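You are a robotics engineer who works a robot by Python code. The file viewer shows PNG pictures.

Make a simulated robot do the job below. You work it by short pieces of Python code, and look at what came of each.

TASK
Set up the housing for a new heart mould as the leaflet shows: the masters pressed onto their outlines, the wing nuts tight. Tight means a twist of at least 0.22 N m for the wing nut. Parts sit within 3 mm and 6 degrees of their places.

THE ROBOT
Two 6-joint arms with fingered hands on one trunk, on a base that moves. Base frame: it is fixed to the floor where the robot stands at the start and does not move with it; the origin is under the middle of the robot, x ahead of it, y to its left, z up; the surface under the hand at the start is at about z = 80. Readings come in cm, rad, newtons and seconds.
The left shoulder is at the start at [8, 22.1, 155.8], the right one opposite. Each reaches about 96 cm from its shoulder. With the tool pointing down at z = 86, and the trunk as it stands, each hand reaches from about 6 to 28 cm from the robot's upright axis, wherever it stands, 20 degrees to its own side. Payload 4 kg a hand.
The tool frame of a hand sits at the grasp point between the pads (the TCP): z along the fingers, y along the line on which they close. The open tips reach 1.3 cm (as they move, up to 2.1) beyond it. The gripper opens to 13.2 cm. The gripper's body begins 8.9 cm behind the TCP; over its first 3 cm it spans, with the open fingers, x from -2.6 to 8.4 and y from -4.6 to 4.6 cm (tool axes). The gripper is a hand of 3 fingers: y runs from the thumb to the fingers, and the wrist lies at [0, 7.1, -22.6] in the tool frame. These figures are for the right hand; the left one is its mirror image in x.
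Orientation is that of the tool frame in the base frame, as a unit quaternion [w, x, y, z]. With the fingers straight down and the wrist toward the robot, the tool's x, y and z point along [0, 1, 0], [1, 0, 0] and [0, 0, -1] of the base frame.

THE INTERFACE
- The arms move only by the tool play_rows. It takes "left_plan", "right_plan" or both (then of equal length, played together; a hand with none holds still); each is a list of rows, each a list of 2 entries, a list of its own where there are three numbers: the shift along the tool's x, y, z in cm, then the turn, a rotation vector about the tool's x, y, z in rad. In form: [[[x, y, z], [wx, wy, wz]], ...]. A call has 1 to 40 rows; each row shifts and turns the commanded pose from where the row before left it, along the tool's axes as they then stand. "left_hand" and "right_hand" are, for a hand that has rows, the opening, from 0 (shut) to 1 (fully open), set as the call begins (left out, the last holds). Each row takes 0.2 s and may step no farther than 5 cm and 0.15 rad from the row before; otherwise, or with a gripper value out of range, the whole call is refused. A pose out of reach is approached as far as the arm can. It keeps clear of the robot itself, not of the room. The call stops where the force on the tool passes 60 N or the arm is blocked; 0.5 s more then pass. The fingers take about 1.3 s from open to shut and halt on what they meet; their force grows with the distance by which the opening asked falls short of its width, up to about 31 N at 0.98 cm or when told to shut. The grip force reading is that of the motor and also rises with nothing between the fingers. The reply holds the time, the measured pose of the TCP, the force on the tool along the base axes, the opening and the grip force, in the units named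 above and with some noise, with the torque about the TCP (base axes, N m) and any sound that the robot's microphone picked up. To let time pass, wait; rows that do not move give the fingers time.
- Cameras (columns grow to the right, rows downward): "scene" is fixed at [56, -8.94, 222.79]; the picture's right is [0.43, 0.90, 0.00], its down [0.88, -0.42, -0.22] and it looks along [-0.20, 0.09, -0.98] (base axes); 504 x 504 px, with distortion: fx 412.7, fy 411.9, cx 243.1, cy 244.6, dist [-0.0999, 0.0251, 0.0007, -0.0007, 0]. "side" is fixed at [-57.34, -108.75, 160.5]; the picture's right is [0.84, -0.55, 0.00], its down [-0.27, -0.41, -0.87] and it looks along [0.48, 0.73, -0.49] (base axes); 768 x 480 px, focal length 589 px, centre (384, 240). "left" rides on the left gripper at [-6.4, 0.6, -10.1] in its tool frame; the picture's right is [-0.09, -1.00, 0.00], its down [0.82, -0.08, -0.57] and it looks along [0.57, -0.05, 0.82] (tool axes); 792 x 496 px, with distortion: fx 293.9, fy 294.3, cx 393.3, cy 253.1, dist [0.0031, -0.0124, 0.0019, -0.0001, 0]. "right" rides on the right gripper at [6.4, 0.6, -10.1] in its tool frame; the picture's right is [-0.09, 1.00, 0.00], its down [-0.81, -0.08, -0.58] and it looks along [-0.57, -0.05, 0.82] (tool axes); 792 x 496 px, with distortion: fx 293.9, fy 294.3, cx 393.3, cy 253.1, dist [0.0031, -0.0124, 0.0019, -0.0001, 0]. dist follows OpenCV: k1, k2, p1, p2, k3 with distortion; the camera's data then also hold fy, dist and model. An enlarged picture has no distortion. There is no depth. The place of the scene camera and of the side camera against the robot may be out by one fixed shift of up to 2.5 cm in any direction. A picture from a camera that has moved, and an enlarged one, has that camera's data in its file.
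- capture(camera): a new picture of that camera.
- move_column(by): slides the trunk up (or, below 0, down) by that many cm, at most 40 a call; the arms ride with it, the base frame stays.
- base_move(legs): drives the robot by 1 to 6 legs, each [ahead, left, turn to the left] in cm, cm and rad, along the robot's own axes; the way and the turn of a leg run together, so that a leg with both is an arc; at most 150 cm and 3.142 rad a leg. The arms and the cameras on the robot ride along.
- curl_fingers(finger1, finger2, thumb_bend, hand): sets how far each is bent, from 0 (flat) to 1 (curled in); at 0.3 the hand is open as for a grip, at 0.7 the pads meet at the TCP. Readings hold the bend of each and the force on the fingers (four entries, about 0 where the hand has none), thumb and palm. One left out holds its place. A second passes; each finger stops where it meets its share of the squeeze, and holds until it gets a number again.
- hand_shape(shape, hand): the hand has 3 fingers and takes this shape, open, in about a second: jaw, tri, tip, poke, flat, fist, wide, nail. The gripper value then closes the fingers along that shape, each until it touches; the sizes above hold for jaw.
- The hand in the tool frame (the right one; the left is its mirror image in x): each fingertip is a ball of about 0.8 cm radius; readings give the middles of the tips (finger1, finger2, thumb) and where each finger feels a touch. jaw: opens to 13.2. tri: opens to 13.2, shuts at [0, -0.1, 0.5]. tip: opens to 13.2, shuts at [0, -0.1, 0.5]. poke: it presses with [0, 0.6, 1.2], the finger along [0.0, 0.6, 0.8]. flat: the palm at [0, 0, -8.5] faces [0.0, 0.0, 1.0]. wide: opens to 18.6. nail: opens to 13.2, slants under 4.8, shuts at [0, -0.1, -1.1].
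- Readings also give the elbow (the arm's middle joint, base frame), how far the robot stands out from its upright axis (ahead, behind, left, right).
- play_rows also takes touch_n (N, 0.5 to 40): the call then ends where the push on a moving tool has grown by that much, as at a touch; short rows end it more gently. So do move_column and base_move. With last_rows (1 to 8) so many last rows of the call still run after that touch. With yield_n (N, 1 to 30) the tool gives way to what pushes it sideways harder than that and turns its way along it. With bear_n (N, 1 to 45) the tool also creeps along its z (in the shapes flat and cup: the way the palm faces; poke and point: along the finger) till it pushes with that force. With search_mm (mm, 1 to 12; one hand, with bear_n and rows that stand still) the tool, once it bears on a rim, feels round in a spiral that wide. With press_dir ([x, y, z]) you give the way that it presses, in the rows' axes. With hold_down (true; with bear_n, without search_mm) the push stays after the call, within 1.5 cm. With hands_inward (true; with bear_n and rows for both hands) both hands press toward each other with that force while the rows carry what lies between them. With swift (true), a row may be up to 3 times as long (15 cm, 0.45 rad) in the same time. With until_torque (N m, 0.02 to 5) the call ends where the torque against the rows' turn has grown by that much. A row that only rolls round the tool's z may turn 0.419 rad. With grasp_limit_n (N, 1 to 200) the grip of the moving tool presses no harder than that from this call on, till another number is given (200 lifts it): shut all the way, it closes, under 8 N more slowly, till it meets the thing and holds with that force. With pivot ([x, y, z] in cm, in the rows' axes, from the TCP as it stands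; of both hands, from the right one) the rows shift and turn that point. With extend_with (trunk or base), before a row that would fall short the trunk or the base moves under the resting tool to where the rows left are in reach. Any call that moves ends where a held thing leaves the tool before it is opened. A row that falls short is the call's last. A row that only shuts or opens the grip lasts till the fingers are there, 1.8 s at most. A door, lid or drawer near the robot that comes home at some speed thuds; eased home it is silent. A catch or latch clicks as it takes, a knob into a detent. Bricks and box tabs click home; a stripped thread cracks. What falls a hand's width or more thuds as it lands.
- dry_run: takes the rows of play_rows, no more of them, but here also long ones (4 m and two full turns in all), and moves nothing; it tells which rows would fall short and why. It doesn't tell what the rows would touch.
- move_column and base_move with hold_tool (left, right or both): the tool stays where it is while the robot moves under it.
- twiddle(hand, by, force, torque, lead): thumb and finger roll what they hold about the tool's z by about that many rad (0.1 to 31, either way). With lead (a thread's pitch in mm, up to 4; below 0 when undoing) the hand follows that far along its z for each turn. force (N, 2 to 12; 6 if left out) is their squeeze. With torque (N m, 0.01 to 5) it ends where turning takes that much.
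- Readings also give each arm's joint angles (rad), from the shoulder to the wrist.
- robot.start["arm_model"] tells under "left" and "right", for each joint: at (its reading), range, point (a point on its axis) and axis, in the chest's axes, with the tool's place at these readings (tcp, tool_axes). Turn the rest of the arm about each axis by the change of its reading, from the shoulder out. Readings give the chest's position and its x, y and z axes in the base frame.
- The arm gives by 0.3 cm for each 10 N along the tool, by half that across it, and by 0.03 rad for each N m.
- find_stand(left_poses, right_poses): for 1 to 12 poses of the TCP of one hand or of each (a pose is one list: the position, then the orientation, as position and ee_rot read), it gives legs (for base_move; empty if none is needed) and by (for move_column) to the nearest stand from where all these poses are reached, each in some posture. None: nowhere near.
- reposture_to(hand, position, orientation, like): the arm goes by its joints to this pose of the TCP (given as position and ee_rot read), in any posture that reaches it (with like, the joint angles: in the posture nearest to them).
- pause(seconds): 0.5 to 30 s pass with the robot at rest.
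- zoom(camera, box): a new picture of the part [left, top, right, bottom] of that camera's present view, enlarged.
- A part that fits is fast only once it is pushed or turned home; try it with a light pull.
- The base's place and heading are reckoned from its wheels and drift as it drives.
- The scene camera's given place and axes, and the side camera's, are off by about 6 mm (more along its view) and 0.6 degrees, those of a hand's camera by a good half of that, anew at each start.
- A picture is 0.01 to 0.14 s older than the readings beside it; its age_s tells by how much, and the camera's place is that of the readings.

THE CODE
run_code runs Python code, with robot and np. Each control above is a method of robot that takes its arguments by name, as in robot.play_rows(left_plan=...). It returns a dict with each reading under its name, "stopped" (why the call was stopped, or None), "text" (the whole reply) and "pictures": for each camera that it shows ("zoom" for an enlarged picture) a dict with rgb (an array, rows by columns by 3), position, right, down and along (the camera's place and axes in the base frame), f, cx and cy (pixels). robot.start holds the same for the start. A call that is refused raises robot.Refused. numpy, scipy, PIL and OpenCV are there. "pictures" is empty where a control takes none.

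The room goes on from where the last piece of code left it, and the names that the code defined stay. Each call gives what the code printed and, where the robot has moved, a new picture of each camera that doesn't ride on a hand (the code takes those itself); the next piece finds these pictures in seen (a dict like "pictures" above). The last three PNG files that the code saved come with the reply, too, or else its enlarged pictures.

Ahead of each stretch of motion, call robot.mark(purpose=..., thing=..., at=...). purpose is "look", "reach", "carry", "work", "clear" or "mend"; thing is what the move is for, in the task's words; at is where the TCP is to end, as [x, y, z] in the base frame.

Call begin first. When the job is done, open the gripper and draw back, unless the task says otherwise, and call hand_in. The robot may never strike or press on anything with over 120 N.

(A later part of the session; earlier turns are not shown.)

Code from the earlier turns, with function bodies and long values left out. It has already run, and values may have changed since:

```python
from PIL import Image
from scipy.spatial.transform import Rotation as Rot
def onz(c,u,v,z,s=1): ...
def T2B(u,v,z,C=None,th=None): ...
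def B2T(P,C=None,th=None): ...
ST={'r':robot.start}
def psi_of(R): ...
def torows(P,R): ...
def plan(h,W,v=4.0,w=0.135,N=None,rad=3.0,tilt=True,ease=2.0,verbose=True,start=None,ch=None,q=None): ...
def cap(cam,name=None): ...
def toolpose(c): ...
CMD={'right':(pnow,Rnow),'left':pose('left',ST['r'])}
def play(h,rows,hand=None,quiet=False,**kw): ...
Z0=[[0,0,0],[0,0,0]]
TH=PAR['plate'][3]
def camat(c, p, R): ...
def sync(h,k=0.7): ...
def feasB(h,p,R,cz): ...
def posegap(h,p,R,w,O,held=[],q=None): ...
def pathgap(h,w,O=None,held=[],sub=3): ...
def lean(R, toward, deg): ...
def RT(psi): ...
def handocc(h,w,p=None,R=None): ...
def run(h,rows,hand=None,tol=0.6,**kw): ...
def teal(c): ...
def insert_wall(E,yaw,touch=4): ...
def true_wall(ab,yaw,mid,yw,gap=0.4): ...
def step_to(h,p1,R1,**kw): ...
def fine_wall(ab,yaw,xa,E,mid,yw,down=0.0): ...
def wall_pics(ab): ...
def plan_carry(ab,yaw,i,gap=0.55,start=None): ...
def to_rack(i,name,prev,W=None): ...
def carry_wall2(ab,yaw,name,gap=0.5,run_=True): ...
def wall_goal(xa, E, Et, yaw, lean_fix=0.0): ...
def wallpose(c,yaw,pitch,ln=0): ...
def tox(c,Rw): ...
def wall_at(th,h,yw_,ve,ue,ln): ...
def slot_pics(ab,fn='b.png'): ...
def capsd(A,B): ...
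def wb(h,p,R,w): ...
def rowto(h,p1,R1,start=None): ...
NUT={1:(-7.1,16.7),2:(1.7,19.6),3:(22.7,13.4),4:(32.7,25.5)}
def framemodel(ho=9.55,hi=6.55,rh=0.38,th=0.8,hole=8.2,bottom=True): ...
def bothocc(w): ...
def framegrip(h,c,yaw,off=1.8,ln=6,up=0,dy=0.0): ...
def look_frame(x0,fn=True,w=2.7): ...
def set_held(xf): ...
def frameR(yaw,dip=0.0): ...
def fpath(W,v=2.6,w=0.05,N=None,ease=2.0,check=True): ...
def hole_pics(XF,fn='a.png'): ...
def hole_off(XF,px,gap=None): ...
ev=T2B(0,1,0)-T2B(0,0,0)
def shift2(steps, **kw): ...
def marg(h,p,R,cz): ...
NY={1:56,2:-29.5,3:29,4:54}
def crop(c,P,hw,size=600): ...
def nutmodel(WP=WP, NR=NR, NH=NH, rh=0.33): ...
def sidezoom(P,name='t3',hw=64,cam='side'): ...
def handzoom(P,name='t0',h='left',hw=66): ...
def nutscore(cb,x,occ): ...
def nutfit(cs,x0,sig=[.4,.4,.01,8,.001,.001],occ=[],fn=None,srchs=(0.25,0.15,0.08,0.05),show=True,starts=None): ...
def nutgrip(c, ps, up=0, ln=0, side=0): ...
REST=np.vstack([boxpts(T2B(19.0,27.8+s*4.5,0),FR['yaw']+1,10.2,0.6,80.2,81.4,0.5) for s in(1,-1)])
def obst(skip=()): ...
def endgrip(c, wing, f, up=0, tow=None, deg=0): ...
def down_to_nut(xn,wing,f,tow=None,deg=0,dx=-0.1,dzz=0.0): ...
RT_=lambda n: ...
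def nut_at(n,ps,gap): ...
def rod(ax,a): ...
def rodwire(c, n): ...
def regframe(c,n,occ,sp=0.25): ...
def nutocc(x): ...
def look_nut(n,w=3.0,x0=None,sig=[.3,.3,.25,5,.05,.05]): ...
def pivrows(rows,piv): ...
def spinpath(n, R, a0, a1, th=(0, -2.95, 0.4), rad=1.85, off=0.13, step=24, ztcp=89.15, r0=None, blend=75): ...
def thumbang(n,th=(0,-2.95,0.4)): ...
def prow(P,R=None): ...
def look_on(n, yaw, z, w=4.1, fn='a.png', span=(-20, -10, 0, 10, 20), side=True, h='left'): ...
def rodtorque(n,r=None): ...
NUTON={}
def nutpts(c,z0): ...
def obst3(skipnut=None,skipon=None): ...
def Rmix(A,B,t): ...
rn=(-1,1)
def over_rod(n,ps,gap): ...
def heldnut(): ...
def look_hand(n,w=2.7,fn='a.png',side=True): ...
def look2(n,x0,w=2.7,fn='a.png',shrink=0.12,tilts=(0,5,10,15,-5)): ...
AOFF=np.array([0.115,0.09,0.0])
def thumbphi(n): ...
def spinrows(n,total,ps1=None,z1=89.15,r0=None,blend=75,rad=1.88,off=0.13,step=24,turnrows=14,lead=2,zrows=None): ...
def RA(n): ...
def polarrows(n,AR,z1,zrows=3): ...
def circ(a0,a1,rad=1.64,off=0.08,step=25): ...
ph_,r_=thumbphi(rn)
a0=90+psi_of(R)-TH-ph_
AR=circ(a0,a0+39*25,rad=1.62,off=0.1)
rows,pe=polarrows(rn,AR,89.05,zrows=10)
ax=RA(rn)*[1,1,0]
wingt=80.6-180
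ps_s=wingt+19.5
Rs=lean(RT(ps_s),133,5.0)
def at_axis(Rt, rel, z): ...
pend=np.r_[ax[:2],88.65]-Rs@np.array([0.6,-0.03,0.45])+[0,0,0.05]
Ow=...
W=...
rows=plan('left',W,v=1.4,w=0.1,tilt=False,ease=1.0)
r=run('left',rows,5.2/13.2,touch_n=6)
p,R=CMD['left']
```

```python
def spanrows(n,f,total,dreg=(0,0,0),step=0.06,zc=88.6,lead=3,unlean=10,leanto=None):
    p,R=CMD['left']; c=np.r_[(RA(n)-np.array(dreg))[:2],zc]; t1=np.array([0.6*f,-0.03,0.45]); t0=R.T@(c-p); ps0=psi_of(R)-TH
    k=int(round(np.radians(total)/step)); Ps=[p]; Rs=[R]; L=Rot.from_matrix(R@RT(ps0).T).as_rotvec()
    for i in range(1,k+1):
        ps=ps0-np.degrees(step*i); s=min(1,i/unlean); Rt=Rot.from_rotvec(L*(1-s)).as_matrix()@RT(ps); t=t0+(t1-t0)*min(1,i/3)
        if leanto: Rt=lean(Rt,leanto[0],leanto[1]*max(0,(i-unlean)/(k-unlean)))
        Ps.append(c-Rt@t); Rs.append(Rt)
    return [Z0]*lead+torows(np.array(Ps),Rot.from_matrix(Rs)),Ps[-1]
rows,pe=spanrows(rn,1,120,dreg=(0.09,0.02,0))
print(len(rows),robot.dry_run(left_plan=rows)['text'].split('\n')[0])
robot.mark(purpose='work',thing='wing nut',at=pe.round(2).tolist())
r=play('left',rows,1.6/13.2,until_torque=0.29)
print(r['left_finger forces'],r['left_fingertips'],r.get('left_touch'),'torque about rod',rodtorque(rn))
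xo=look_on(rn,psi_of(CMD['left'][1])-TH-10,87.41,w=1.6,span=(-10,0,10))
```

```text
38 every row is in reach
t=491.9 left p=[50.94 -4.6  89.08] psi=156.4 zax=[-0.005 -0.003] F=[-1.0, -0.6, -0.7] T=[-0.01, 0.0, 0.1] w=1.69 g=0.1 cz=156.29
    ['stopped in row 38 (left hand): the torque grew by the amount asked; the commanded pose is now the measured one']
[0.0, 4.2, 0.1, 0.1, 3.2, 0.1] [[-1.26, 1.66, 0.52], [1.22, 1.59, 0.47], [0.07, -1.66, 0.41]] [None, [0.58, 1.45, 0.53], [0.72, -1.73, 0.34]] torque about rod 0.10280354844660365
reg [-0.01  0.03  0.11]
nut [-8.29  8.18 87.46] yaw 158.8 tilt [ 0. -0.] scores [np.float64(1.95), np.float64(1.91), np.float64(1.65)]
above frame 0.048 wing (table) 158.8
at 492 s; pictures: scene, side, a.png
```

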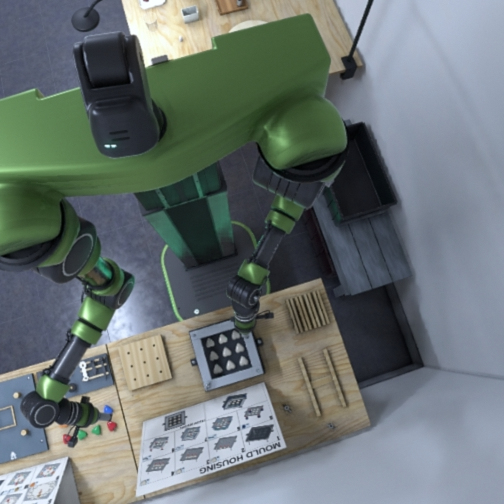

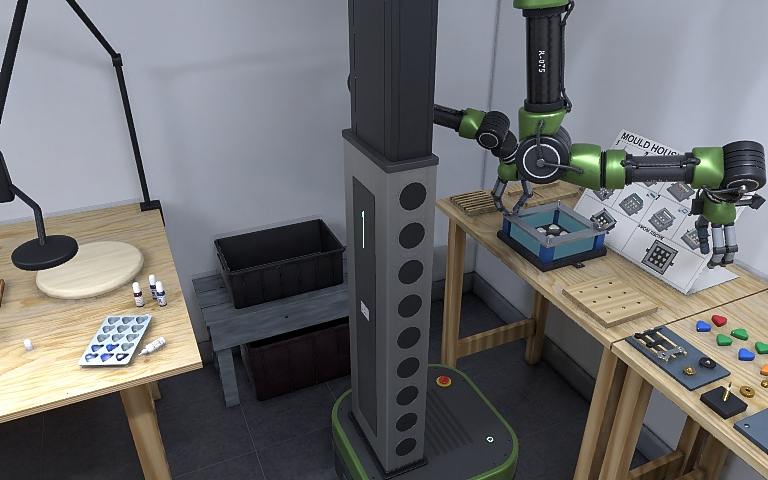

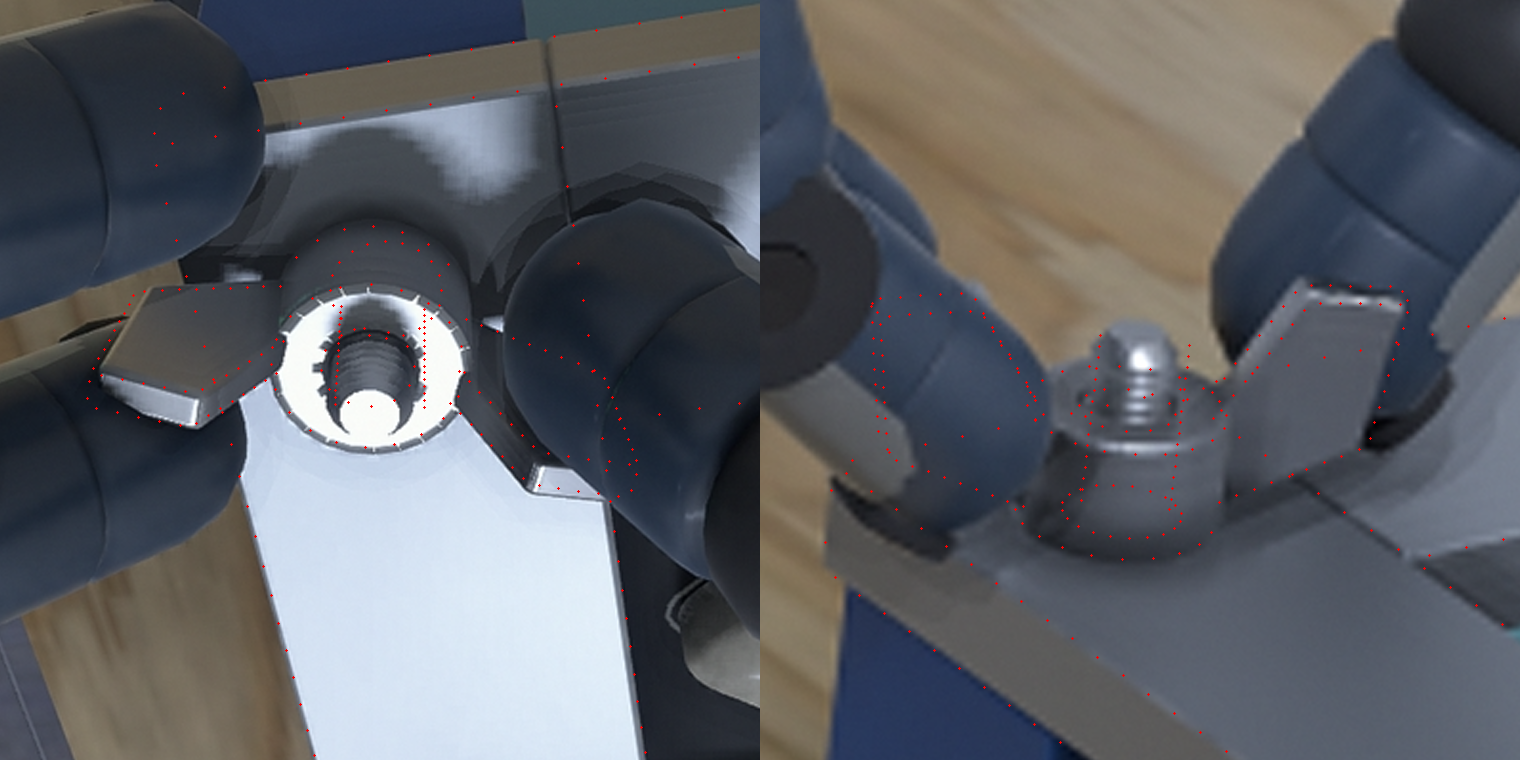

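```python
rows=pivrows([[[0,0,0],[0,0,0.05]]]*3,[0.6,-0.03,0])+[Z0]*3
print(robot.dry_run(left_plan=rows)['text'].split('\n')[0])
r=play('left',rows)
print(r['left_finger forces'],r['left_fingertips'],r.get('left_touch'),'torque about rod',rodtorque(rn)); print(r['text'])
```

```text
every row is in reach
t=493.2 left p=[51.06 -4.56 89.03] psi=148.4 zax=[-0.002 -0.005] F=[-2.2, -2.1, -0.7] T=[-0.01, 0.04, 0.28] w=1.69 g=0.1 cz=156.3
[0.1, 12.0, 0.0, 0.0, 8.0, 0.0] [[-1.26, 1.66, 0.52], [1.22, 1.59, 0.47], [0.07, -1.66, 0.41]] [None, [0.63, 1.71, 0.44], [0.7, -1.67, 0.32]] torque about rod 0.28207404325091007
t: 493.2
left_position: [51.06, -4.56, 89.03]
left_ee_rot: [-0.002, -0.488, 0.873, -0.002]
left_contact_force: [-2.2, -2.1, -0.7]
left_mean force: [-3.19, -3.13, -0.26]
left_wrist_torque: [-0.01, 0.04, 0.28]
left_width: 1.69
left_finger_force: 0.1
left_shape: jaw
left_bend: [0.65, 0.65, 0.65]
left_finger forces: [0.1, 12.0, 0.0, 0.0, 8.0, 0.0]
left_fingertips: [[-1.26, 1.66, 0.52], [1.22, 1.59, 0.47], [0.07, -1.66, 0.41]]
left_touch: [-, [0.63, 1.71, 0.44], [0.7, -1.67, 0.32]]
left_joint angles: [-0.742, -0.487, 0.0, 1.881, -0.307, -0.745, -2.649]
left_elbow: [23.88, 24.96, 121.24]
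right_position: [57.03, -56.07, 97.93]
right_ee_rot: [0.029, 0.953, -0.291, 0.079]
right_contact_force: [0.3, -0.7, 0.5]
right_mean force: [0.14, -0.08, 0.33]
right_wrist_torque: [0.03, -0.02, -0.02]
right_width: 3.68
right_finger_force: 0.1
right_shape: tip
right_bend: [0.59, 0.59, 0.59]
right_finger forces: [0.1, 0.1, 0.1, 0.0, 0.0, 0.0]
right_fingertips: [[1.27, 2.64, 0.53], [-1.17, 2.64, 0.52], [-0.01, -2.64, 0.39]]
right_joint angles: [0.766, -0.01, 0.0, 1.735, 0.716, -1.759, 1.321]
right_elbow: [29.08, -32.32, 118.85]
left joints allow a turn about the tool's z of: [0.175, -1.92]
trunk travel left (down, up): [-81.5, 2.5]
robot x, y, heading: [22.07, -6.75, -0.141]
stands out: [48.0, 29.0, 39.2, 55.1]
chest position: [21.97, -7.09, 156.3]
chest axes: [[0.99, -0.1413, -0.0006], [0.1413, 0.99, 0.0009], [0.0005, -0.0009, 1.0]]
at 493 s; pictures: scene, side
```

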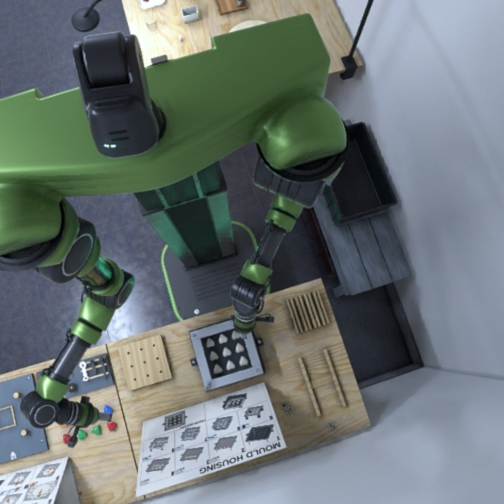

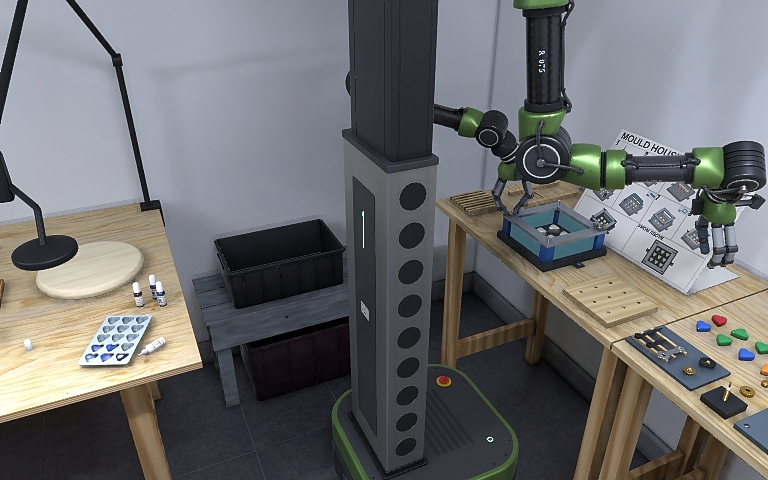

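```python
NUTON[rn]=dict(wing=-26)
def side_on(n,wing,fn='a.png',z=87.41,span=(-15,0,15)):
    x0=np.r_[RT_(n)[:2],z,wing+TH,0,0]; cs=sidezoom(RT_(n),hw=16); cs2,M2=regframe(cs,n,nutocc(x0),0.1)
    return nutfit([cs2],x0,sig=[.03,.03,.1,15,.001,.001],starts=[[0,0,0,a,0,0] for a in span],fn=fn,srchs=(0.15,0.08,0.05))
side_on((1,-1),-43)
cs=sidezoom(T2B(27,19,81),hw=48,cam='scene'); Image.fromarray(cs['rgb']).resize((1000,1000),Image.LANCZOS).save('b.png')
cs=sidezoom(T2B(27,19,81),hw=60); Image.fromarray(cs['rgb']).resize((1536,960),Image.LANCZOS).save('c.png')
O=obst(); print(np.array([B2T(q) for q in O['leaf'][np.array([B2T(q)[1] for q in O['leaf']])>9.0]]).round(1)[::3])
```

```text
nut [ 8.24 -8.23 87.47] yaw -39.5 tilt [0. 0.] scores [np.float64(1.77), np.float64(1.71), np.float64(1.52)]
[[ 13.8   9.8  80. ]
 [ 14.8   9.8  81.8]
 [ 15.5   9.   83. ]
 [ 16.1   9.   84.2]
 [ 16.8   9.8  85.4]
 [ 17.7   9.8  87.2]
 [ 18.7   9.8  89. ]
 [ 19.7   9.8  90.8]
 [ 20.7   9.8  92.6]
 [ 21.6   9.8  94.5]
 [ 22.6   9.8  96.3]
 [ 23.6   9.8  98.1]
 [ 24.6   9.8  99.9]
 [ 24.9   9.  100.5]
 [ 25.9   9.8 102.3]
 [ 26.8   9.8 104.1]
 [ 27.5   9.  105.3]
 [ 14.    9.8  80.3]
 [ 16.1   9.8  80.3]
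 [ 18.2   9.8  80.3]
 [ 20.3   9.8  80.3]
 [ 22.4   9.8  80.3]
 [ 24.5   9.8  80.3]
 [ 26.6   9.8  80.3]
 [ 28.7   9.8  80.3]]
at 493 s; pictures: a.png, b.png, c.png
```

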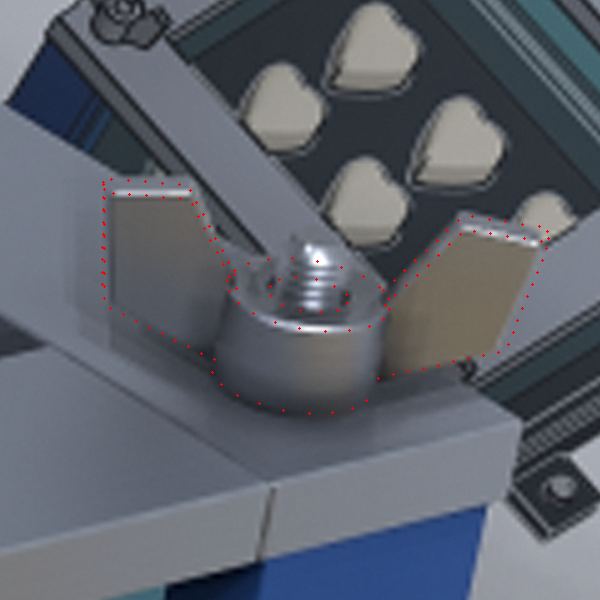

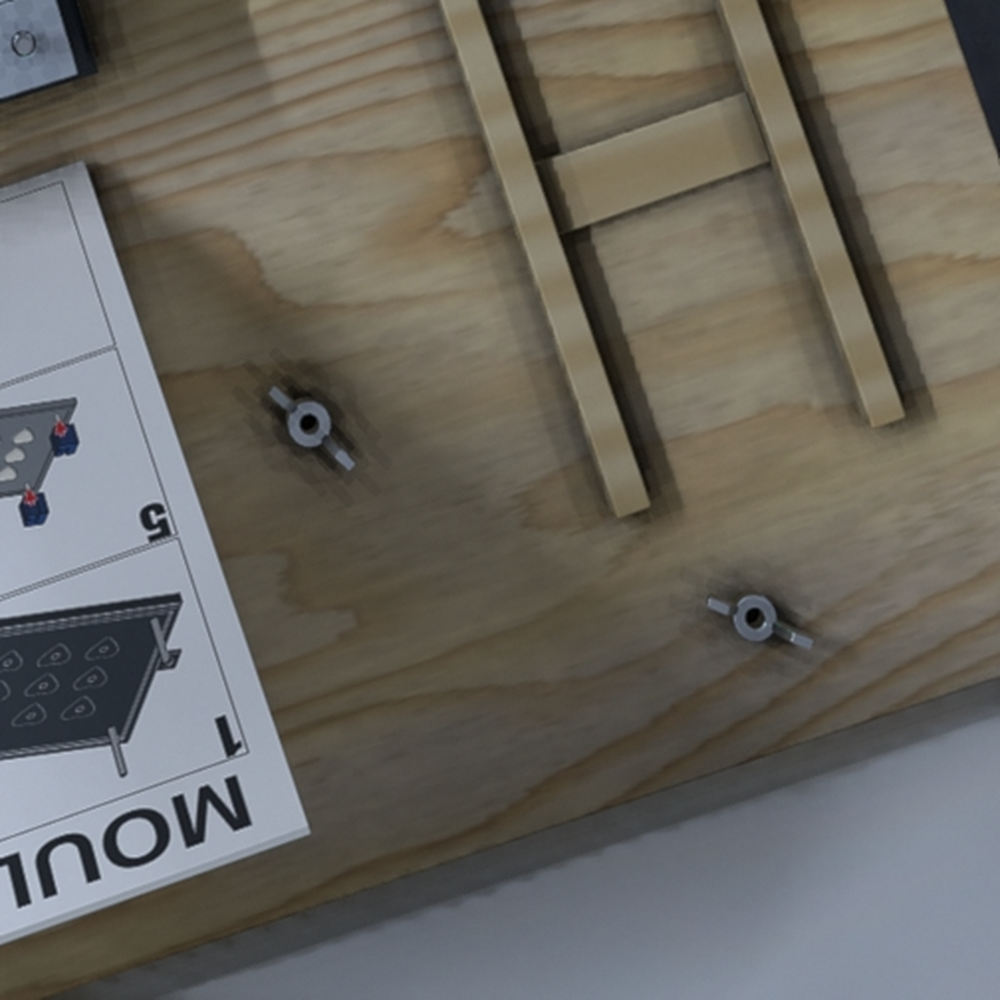

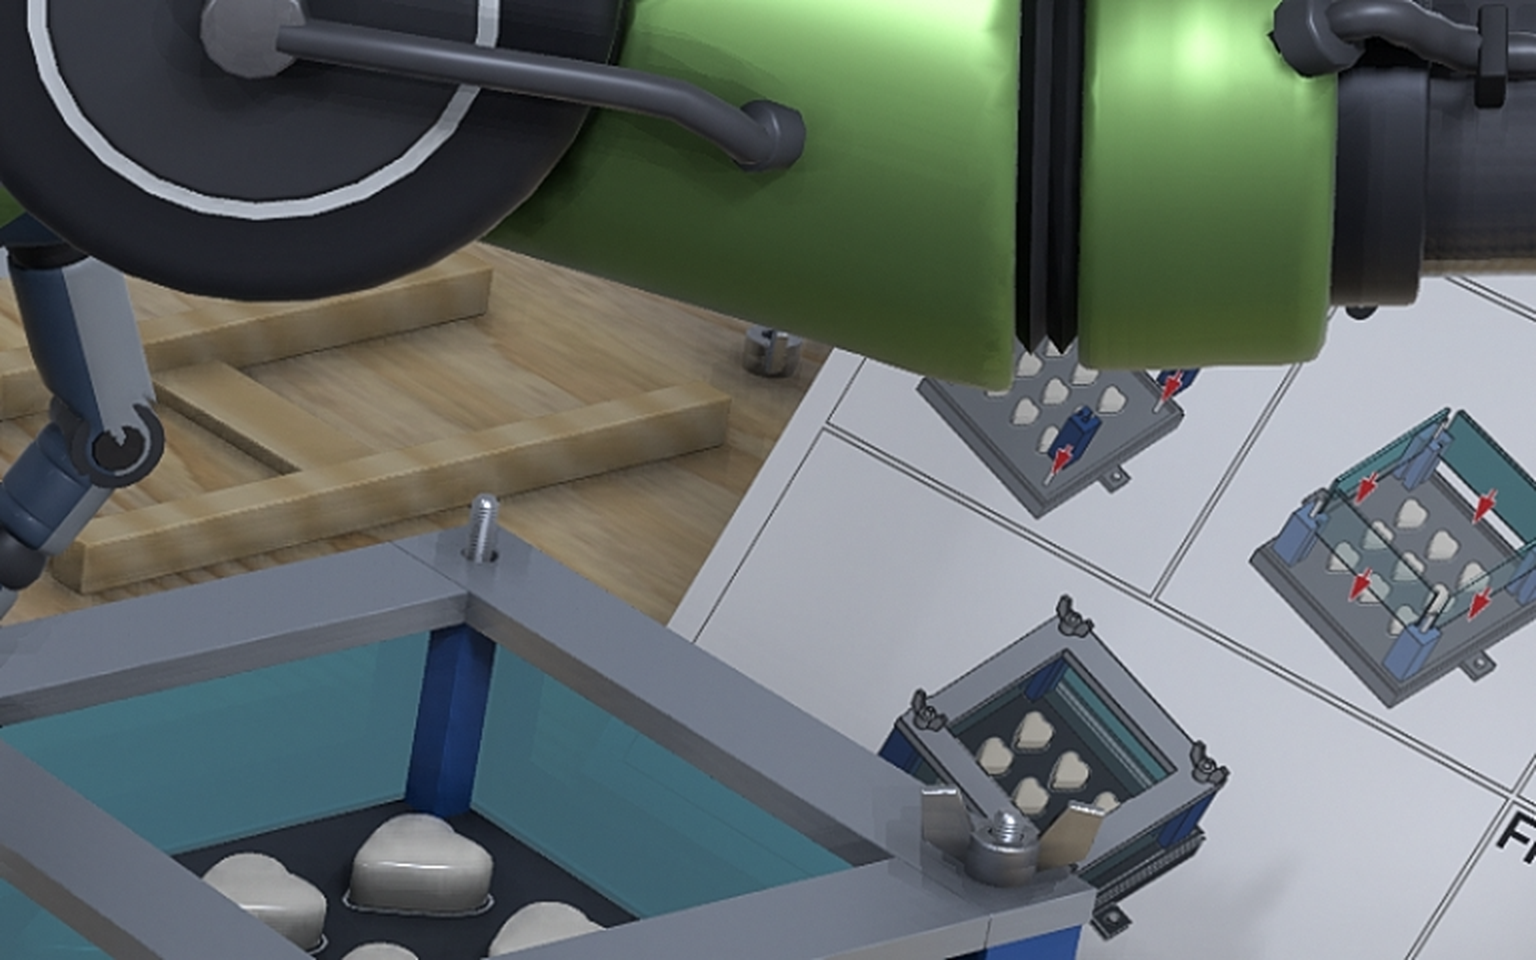

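```python
c3=T2B(*NUT[3],80.0); O=obst3(skipnut=3)
for wing,f in((209,1),(209,-1),(29,1),(29,-1)):
    for deg in(0,4,7,10):
        pg,Rg=endgrip(c3,wing,f,tow=119,deg=deg)
        print(wing,f,deg,[feasB('left',pg+[0,0,u],Rg,156.3) for u in(0,)],feasB('left',pg,Rg,150),{k:round(float(v),2) for k,v in posegap('left',pg,Rg,4.1,O).items() if v<3})
c4=T2B(*NUT[4],80.0); O=obst3(skipnut=4)
for wing,f in((234,1),(234,-1),(54,1),(54,-1)):
    for deg in(0,5):
        pg,Rg=endgrip(c4,wing,f,tow=180,deg=deg)
        print(wing,f,deg,[feasB('left',pg,Rg,cz) for cz in(156.3,150,146,142)],{k:round(float(v),2) for k,v in posegap('left',pg,Rg,4.1,O).items() if v<3})
```

```text
209 1 0 ['rel-150:0.70/j2/e0.74'] rel-150:0.62/j5/e1.10 {'leaf': -0.08}
209 1 4 ['rel-151:0.76/j2/e0.79'] rel-151:0.60/j5/e1.14 {'leaf': 0.32}
209 1 7 ['rel-152:0.77/j5/e0.83'] rel-152:0.58/j5/e1.17 {'leaf': 0.8}
209 1 10 ['rel-153:0.73/j5/e0.85'] rel-153:0.56/j5/e1.19 {'leaf': 1.32}
209 -1 0 ['rel-117:0.32/j2/e0.36'] rel-117:0.90/j2/e0.93 {'leaf': -1.66}
209 -1 4 ['rel-119:0.52/j2/e0.56'] rel-119:0.97/j2/e1.00 {'leaf': -0.55}
209 -1 7 ['rel-120:0.61/j2/e0.65'] rel-120:1.01/j2/e1.05 {'leaf': 0.25}
209 -1 10 ['rel-121:0.67/j2/e0.71'] rel-121:1.05/j4/e1.09 {'leaf': 0.4}
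29 1 0 ['rel24:far'] rel24:far {'leaf': -1.55, 'wall': 2.06}
29 1 4 ['rel23:far'] rel23:far {'leaf': -0.5, 'wall': 2.84}
29 1 7 ['rel22:far'] rel22:far {'leaf': 0.23}
29 1 10 ['rel21:far'] rel21:far {'leaf': 0.03}
29 -1 0 ['rel49:far'] rel49:far {'leaf': -0.11}
29 -1 4 ['rel48:far'] rel48:far {'leaf': 0.08}
29 -1 7 ['rel47:far'] rel47:0.33/j2/e0.36 {'leaf': 0.13}
29 -1 10 ['rel45:far'] rel45:0.41/j2/e0.44 {'leaf': 0.24}
234 1 0 ['rel-137:far', 'rel-137:0.18/j2/e0.21', 'rel-137:0.69/j2/e0.73', 'rel-137:0.80/j5/e0.94'] {'wall': 1.23, 'rest': -0.16}
234 1 5 ['rel-137:far', 'rel-137:0.52/j2/e0.56', 'rel-137:0.81/j2/e0.85', 'rel-137:0.85/j5/e1.03'] {'wall': 1.66, 'rest': -0.36}
234 -1 0 ['rel-106:far', 'rel-106:far', 'rel-106:far', 'rel-106:0.57/j2/e0.61'] {'leaf': 2.44, 'wall': 0.78, 'rest': 0.93}
234 -1 5 ['rel-106:far', 'rel-106:far', 'rel-106:0.45/j2/e0.48', 'rel-106:0.75/j2/e0.78'] {'leaf': 2.0, 'wall': 1.79, 'rest': 0.86}
54 1 0 ['rel35:far', 'rel35:far', 'rel35:far', 'rel35:far'] {'wall': -6.49, 'rest': 0.45}
54 1 5 ['rel35:far', 'rel35:far', 'rel35:far', 'rel35:far'] {'wall': -4.67, 'rest': 0.18}
54 -1 0 ['rel61:far', 'rel61:far', 'rel61:far', 'rel61:far'] {'wall': -2.97, 'rest': 0.96}
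54 -1 5 ['rel61:far', 'rel61:far', 'rel61:far', 'rel61:far'] {'wall': -0.96, 'rest': 0.83}
at 493 s; pictures: none, as the robot has not moved
```

```python
wing3,f3,tow3,deg3=209,1,119,7
ph,Rh=endgrip(c3,wing3,f3,up=2.1,tow=tow3,deg=deg3)
p,R=CMD['left']; Ra=R@Rot.from_rotvec([0,0,-0.08]).as_matrix()
pm=ph+1.3*ev; pm[2]=92.0
rows=plan('left',[(p+[0,0,4.2],Ra,1.6),(T2B(9,14.5,93.0),Rmix(Ra,Rh,0.6),4.0),(pm,Rh,5.0),(ph,Rh)],v=3.8,w=0.13)
print(pathgap('left',4.1,obst3(skipnut=3,skipon=rn)),len(rows))
print(robot.dry_run(left_plan=rows)['text'])
```

```text
left rows 13 tilt 0.0 margins [1.13 0.66 0.58 2.42 1.13 0.24] ikerr 0.0 maxdq 0.19
{'rods': (1.73, 0.7), 'leaf': (0.6, 13.0), 'frame': (0.52, 0.0), 'post3': (1.6, 0.0), 'walls': (1.28, 0.0)} 13
every row is in reach
left fingertips at the last pose, as now bent (base frame): [[80.1, -3.3, 83.0], [80.3, -5.6, 83.3], [83.5, -4.1, 83.3]]
at 493 s; pictures: scene, side
```

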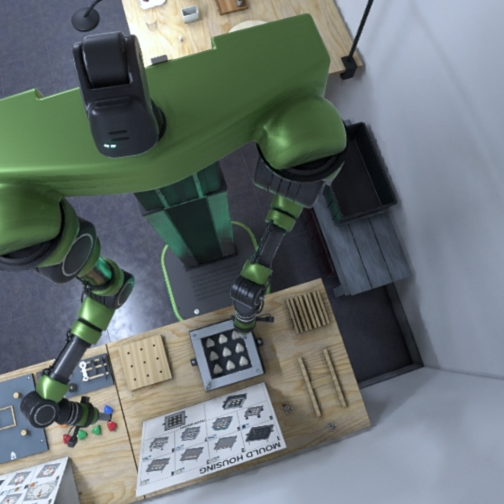

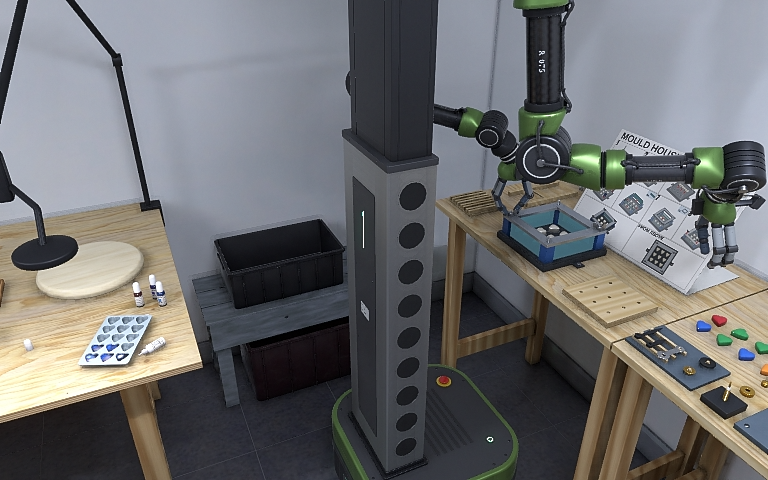

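```python
ph2=ph+0.45*ev
rows=plan('left',[(p+[0,0,4.2],Ra,1.6),(T2B(9,14.5,93.0),Rmix(Ra,Rh,0.6),4.0),(pm+0.3*ev,Rh,5.0),(ph2,Rh)],v=3.6,w=0.13)
print(pathgap('left',4.1,obst3(skipnut=3,skipon=rn)),len(rows))
robot.mark(purpose='reach',thing='wing nut',at=(ph-[0,0,2.1]).round(2).tolist())
r=run('left',[Z0]+rows,4.1/13.2); sync('left')
c=handzoom(c3+[0,0,0.8],hw=72); xn=nutfit([c],np.r_[c3,29+TH,0,0],occ=handocc('left',4.1),fn='a.png')
print(r['left_fingertips'],CMD['left'][0])
c=cap('left'); Image.fromarray(c['rgb']).resize((1584,992),Image.LANCZOS).save('b.png')
cs=sidezoom(T2B(20,12,86),hw=40,cam='scene'); Image.fromarray(cs['rgb']).resize((900,900),Image.LANCZOS).save('c.png')
```

```text
left rows 14 tilt 0.0 margins [1.13 0.66 0.58 2.43 1.13 0.24] ikerr 0.0 maxdq 0.17
{'rods': (1.72, 0.7), 'leaf': (1.05, 14.0), 'frame': (0.52, 0.0), 'post3': (1.6, 0.0), 'walls': (1.28, 0.0)} 14
t=497.8 left p=[81.92 -3.84 83.75] psi=-174.2 zax=[ 0.044 -0.112] F=[-1.0, 0.5, 0.1] T=[0.03, 0.02, 0.03] w=4.21 g=0.0 cz=156.29
nut [22.4  13.22 80.  ] yaw 32.0 tilt [-0.  0.] scores [np.float64(1.14), np.float64(1.06), np.float64(1.05), np.float64(1.05)]
[[-1.23, 2.88, 0.51], [1.13, 2.9, 0.47], [0.02, -2.98, 0.39]] [81.868 -3.839 83.666]
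at 498 s; pictures: scene, side, a.png, b.png, c.png
```

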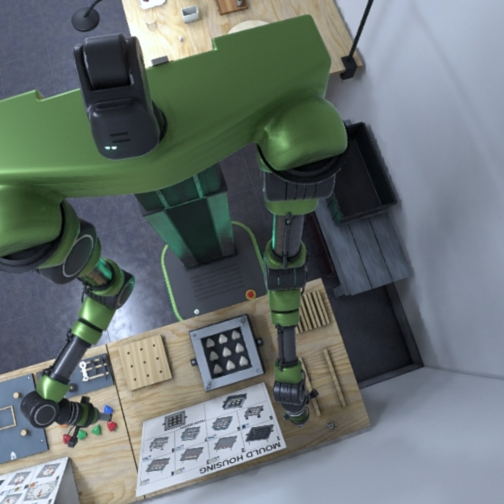

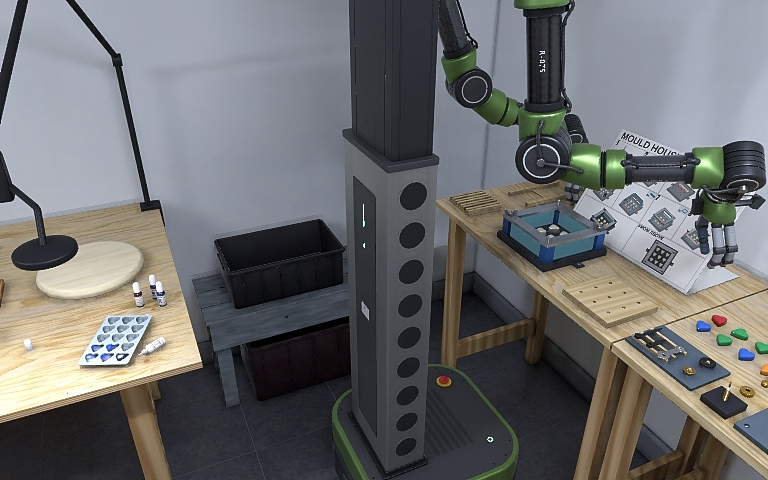

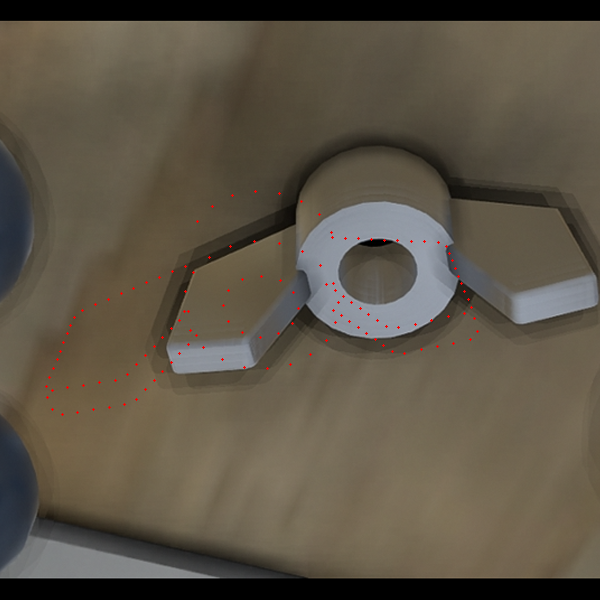

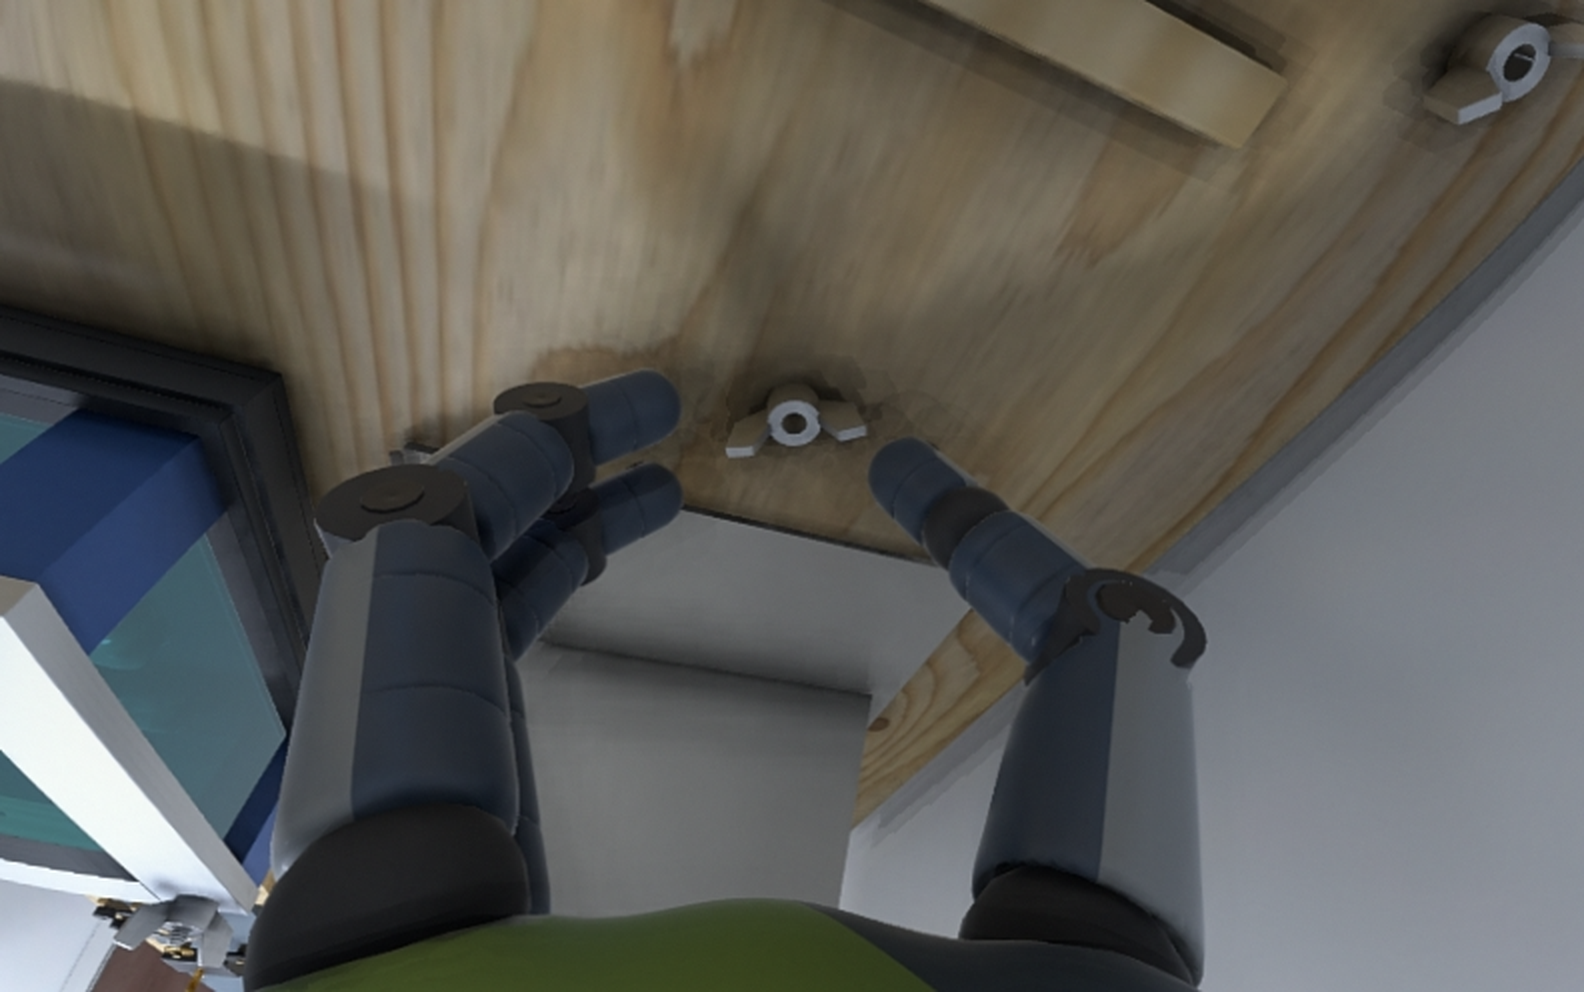

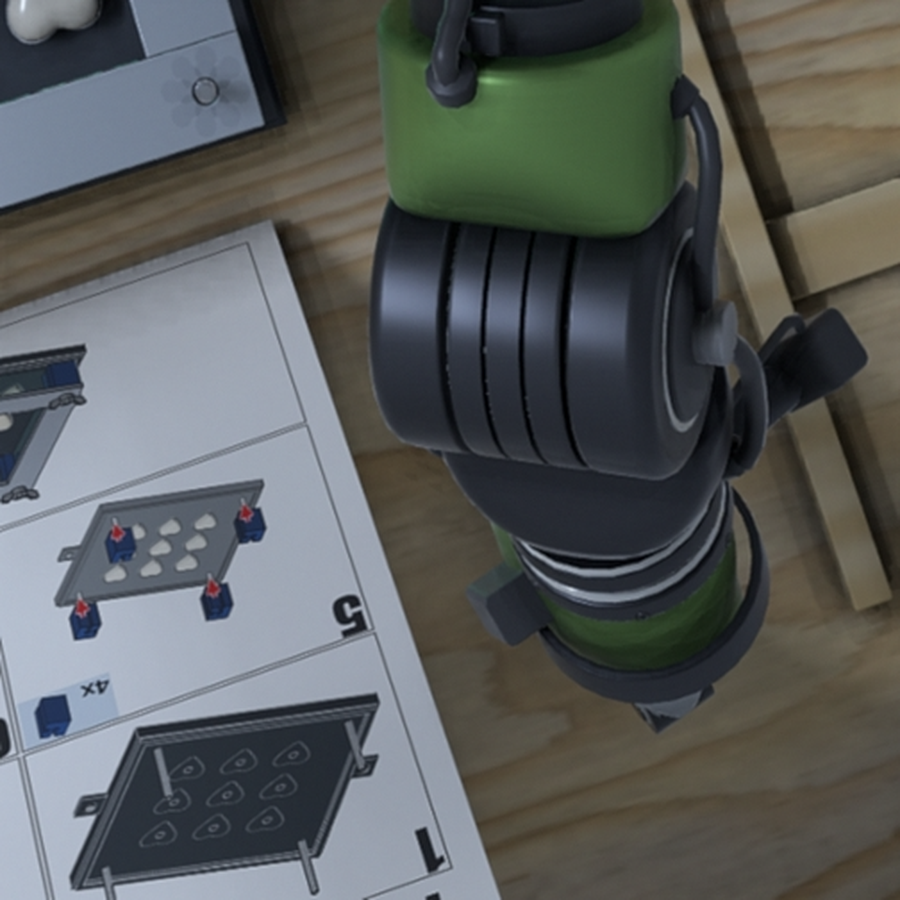

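```python
c3b=T2B(23.25,13.9,80.0)
c=handzoom(c3b+[0,0,0.8],hw=72); xn=nutfit([c],np.r_[c3b,29+TH,0,0],occ=handocc('left',4.1),fn='a.png')
c=handzoom(c4+[0,0,0.8],hw=72)
x4=nutfit([c],np.r_[c4,54+TH,0,0],sig=[1,1,.01,8,.001,.001],fn='b.png',starts=[[a,b,0,0,0,0] for a in(-.4,0,.4,.8,1.2) for b in(-.8,-.4,0,.4,.8)])
print(B2T(REST.max(0)) if False else np.array([B2T(q) for q in REST]).max(0),np.array([B2T(q) for q in REST]).min(0))
c=cap('left'); c=camat(dict(c,cam='left'),CMD['left'][0]-CMD['left'][1][:,2]*0.22,CMD['left'][1])
for uv in[(1237/2,148/2),(1287/2,82/2)]: print([B2T(onz(c,*uv,z)).round(2) for z in(80.0,81.2)])
```

```text
nut [23.21 13.9  80.  ] yaw 30.9 tilt [0. 0.] scores [np.float64(2.28), np.float64(2.27), np.float64(2.25), np.float64(2.25)]
nut [33.21 26.16 80.  ] yaw 50.8 tilt [-0.  0.] scores [np.float64(1.88), np.float64(1.43), np.float64(1.37), np.float64(1.2)]
[29.209 33.078 81.4  ] [ 8.791 22.522 80.2  ]
[array([29.71, 22.84, 80.  ]), array([28.84, 22.76, 81.2 ])]
[array([29.73, 24.09, 80.  ]), array([28.86, 23.9 , 81.2 ])]
at 498 s; pictures: a.png, b.png
```

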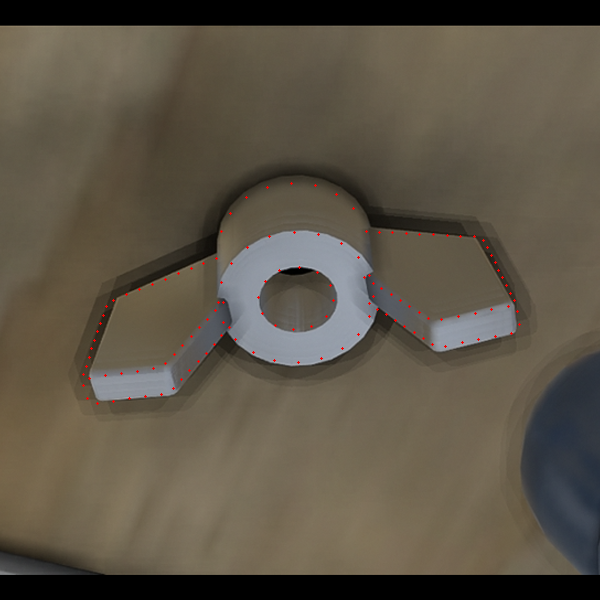

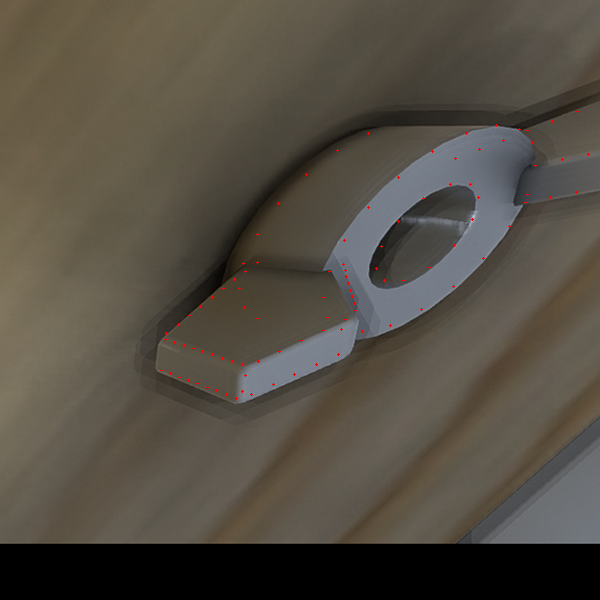

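```python
NUT[3]=tuple(B2T(xn[:3])[:2]); NUT[4]=(33.2,26.15); NY[4]=52
def down2(xn,wing,f,tow=None,deg=0,dx=-0.1,dzz=0.0,go_=True,O=None):
    pg,Rg=endgrip(np.r_[xn[:2],80.0],wing,f,tow=tow,deg=deg); pg=pg+Rg[:,0]*dx+[0,0,dzz]; p,R=CMD['left']; d=pg-p; print('move',d.round(2))
    lat=d*[1,1,0]; H=-d[2]; st=[(0.55,0.15),(0.45,0.35),(0,0.48),(0,0.45),(0,0.3)]; rest=H-sum(s for _,s in st); st+=[(0,rest*0.65),(0,rest*0.35)]
    A=np.cumsum([0]+[a for a,s in st]); S=np.cumsum([0]+[s for a,s in st]); P=np.array([p+lat*a-[0,0,s] for a,s in zip(A,S)]); Rs=Rot.from_matrix([Rmix(R,Rg,a) for a in A])
    ST['path_left']=(P,Rs,None)
    if O is not None: print(pathgap('left',4.1,O))
    if go_:
        r=play('left',torows(P,Rs),touch_n=2.5); print(r['left_finger forces'],r['left_fingertips'],r.get('left_touch')); return r
down2(xn,210.4,1,tow=121,deg=4.5,dzz=0.08,go_=False,O=obst3(skipnut=3))
r=down2(xn,210.4,1,tow=121,deg=4.5,dzz=0.08); sync('left')
c=handzoom(xn[:3]+[0,0,0.8],hw=110); xn2=nutfit([c],xn,occ=handocc('left',4.1),fn='a.png')
p,R=CMD['left']; print('nut grip point in tool',(R.T@(xn2[:3]+[0,0,1.25]-p)).round(2),'wing-psi',(xn2[3]-psi_of(R))%180, p)
```

```text
move [ 0.5   0.17 -2.02]
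{'leaf': (0.86, 2.0)}
move [ 0.5   0.17 -2.02]
t=499.7 left p=[82.39 -3.74 81.71] psi=-172.6 zax=[ 0.029 -0.073] F=[-0.4, -0.5, 0.7] T=[-0.02, 0.01, 0.0] w=4.21 g=0.1 cz=156.29
[0.1, 0.1, 0.0, 0.0, 0.1, 0.1] [[-1.23, 2.88, 0.51], [1.13, 2.9, 0.47], [0.02, -2.98, 0.39]] None
nut [23.09 13.77 80.  ] yaw 31.1 tilt [ 0. -0.] scores [np.float64(2.28), np.float64(2.28), np.float64(2.27), np.float64(2.27)]
nut grip point in tool [0.75 0.1  0.46] wing-psi 14.848239347944087 [82.344 -3.709 81.657]
at 500 s; pictures: scene, side, a.png
```

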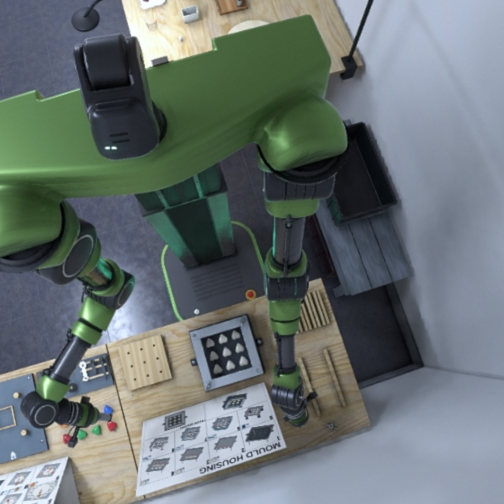

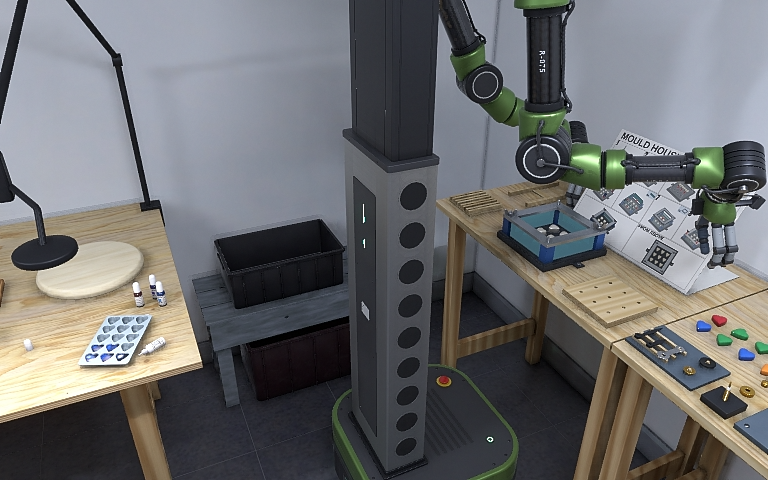

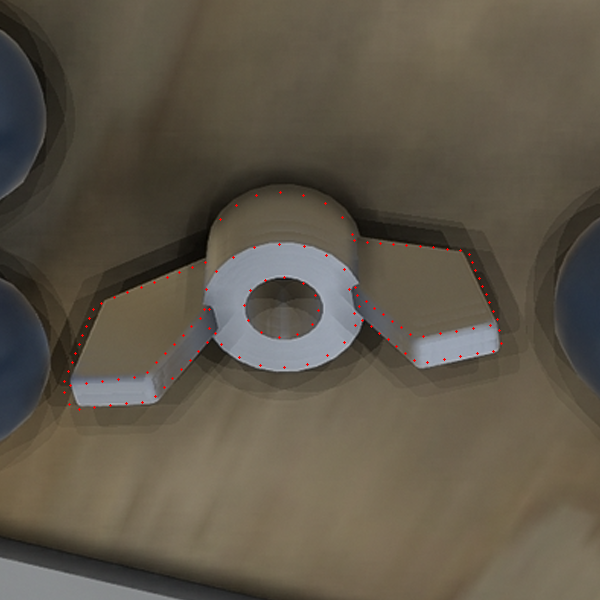

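```python
r=play('left',[Z0]*3,2.25/13.2,grasp_limit_n=10)
print(r['left_finger forces'],r['left_fingertips'],r.get('left_touch'))
c=handzoom(xn[:3]+[0,0,0.8],hw=110); xn3=nutfit([c],xn2,sig=[.3,.3,.03,8,.03,.03],occ=handocc('left',2.6),fn='a.png')
p,R=CMD['left']; print('nut in tool',(R.T@(xn3[:3]-p)).round(2),'wing-psi',(xn3[3]-psi_of(R))%180, p)
```

```text
t=501.6 left p=[82.38 -3.74 81.7 ] psi=-172.6 zax=[ 0.029 -0.073] F=[-0.3, 0.1, -0.3] T=[-0.01, -0.05, 0.04] w=2.19 g=0.0 cz=156.29
    ['stopped in row 3 (left hand): the held thing left the tool; the commanded pose is now the measured one']
[0.0, 0.0, 0.0, 0.0, 0.0, 0.0] [[-1.12, 1.85, 0.57], [1.24, 1.93, 0.48], [-0.04, -2.03, 0.35]] None
nut [23.16 13.5  80.  ] yaw 41.6 tilt [-0.4 -0.3] scores [np.float64(1.15), np.float64(1.14), np.float64(1.07), np.float64(1.06)]
nut in tool [0.92 0.11 1.72] wing-psi 25.360377440744713 [82.326 -3.722 81.649]
at 502 s; pictures: scene, side, a.png
```

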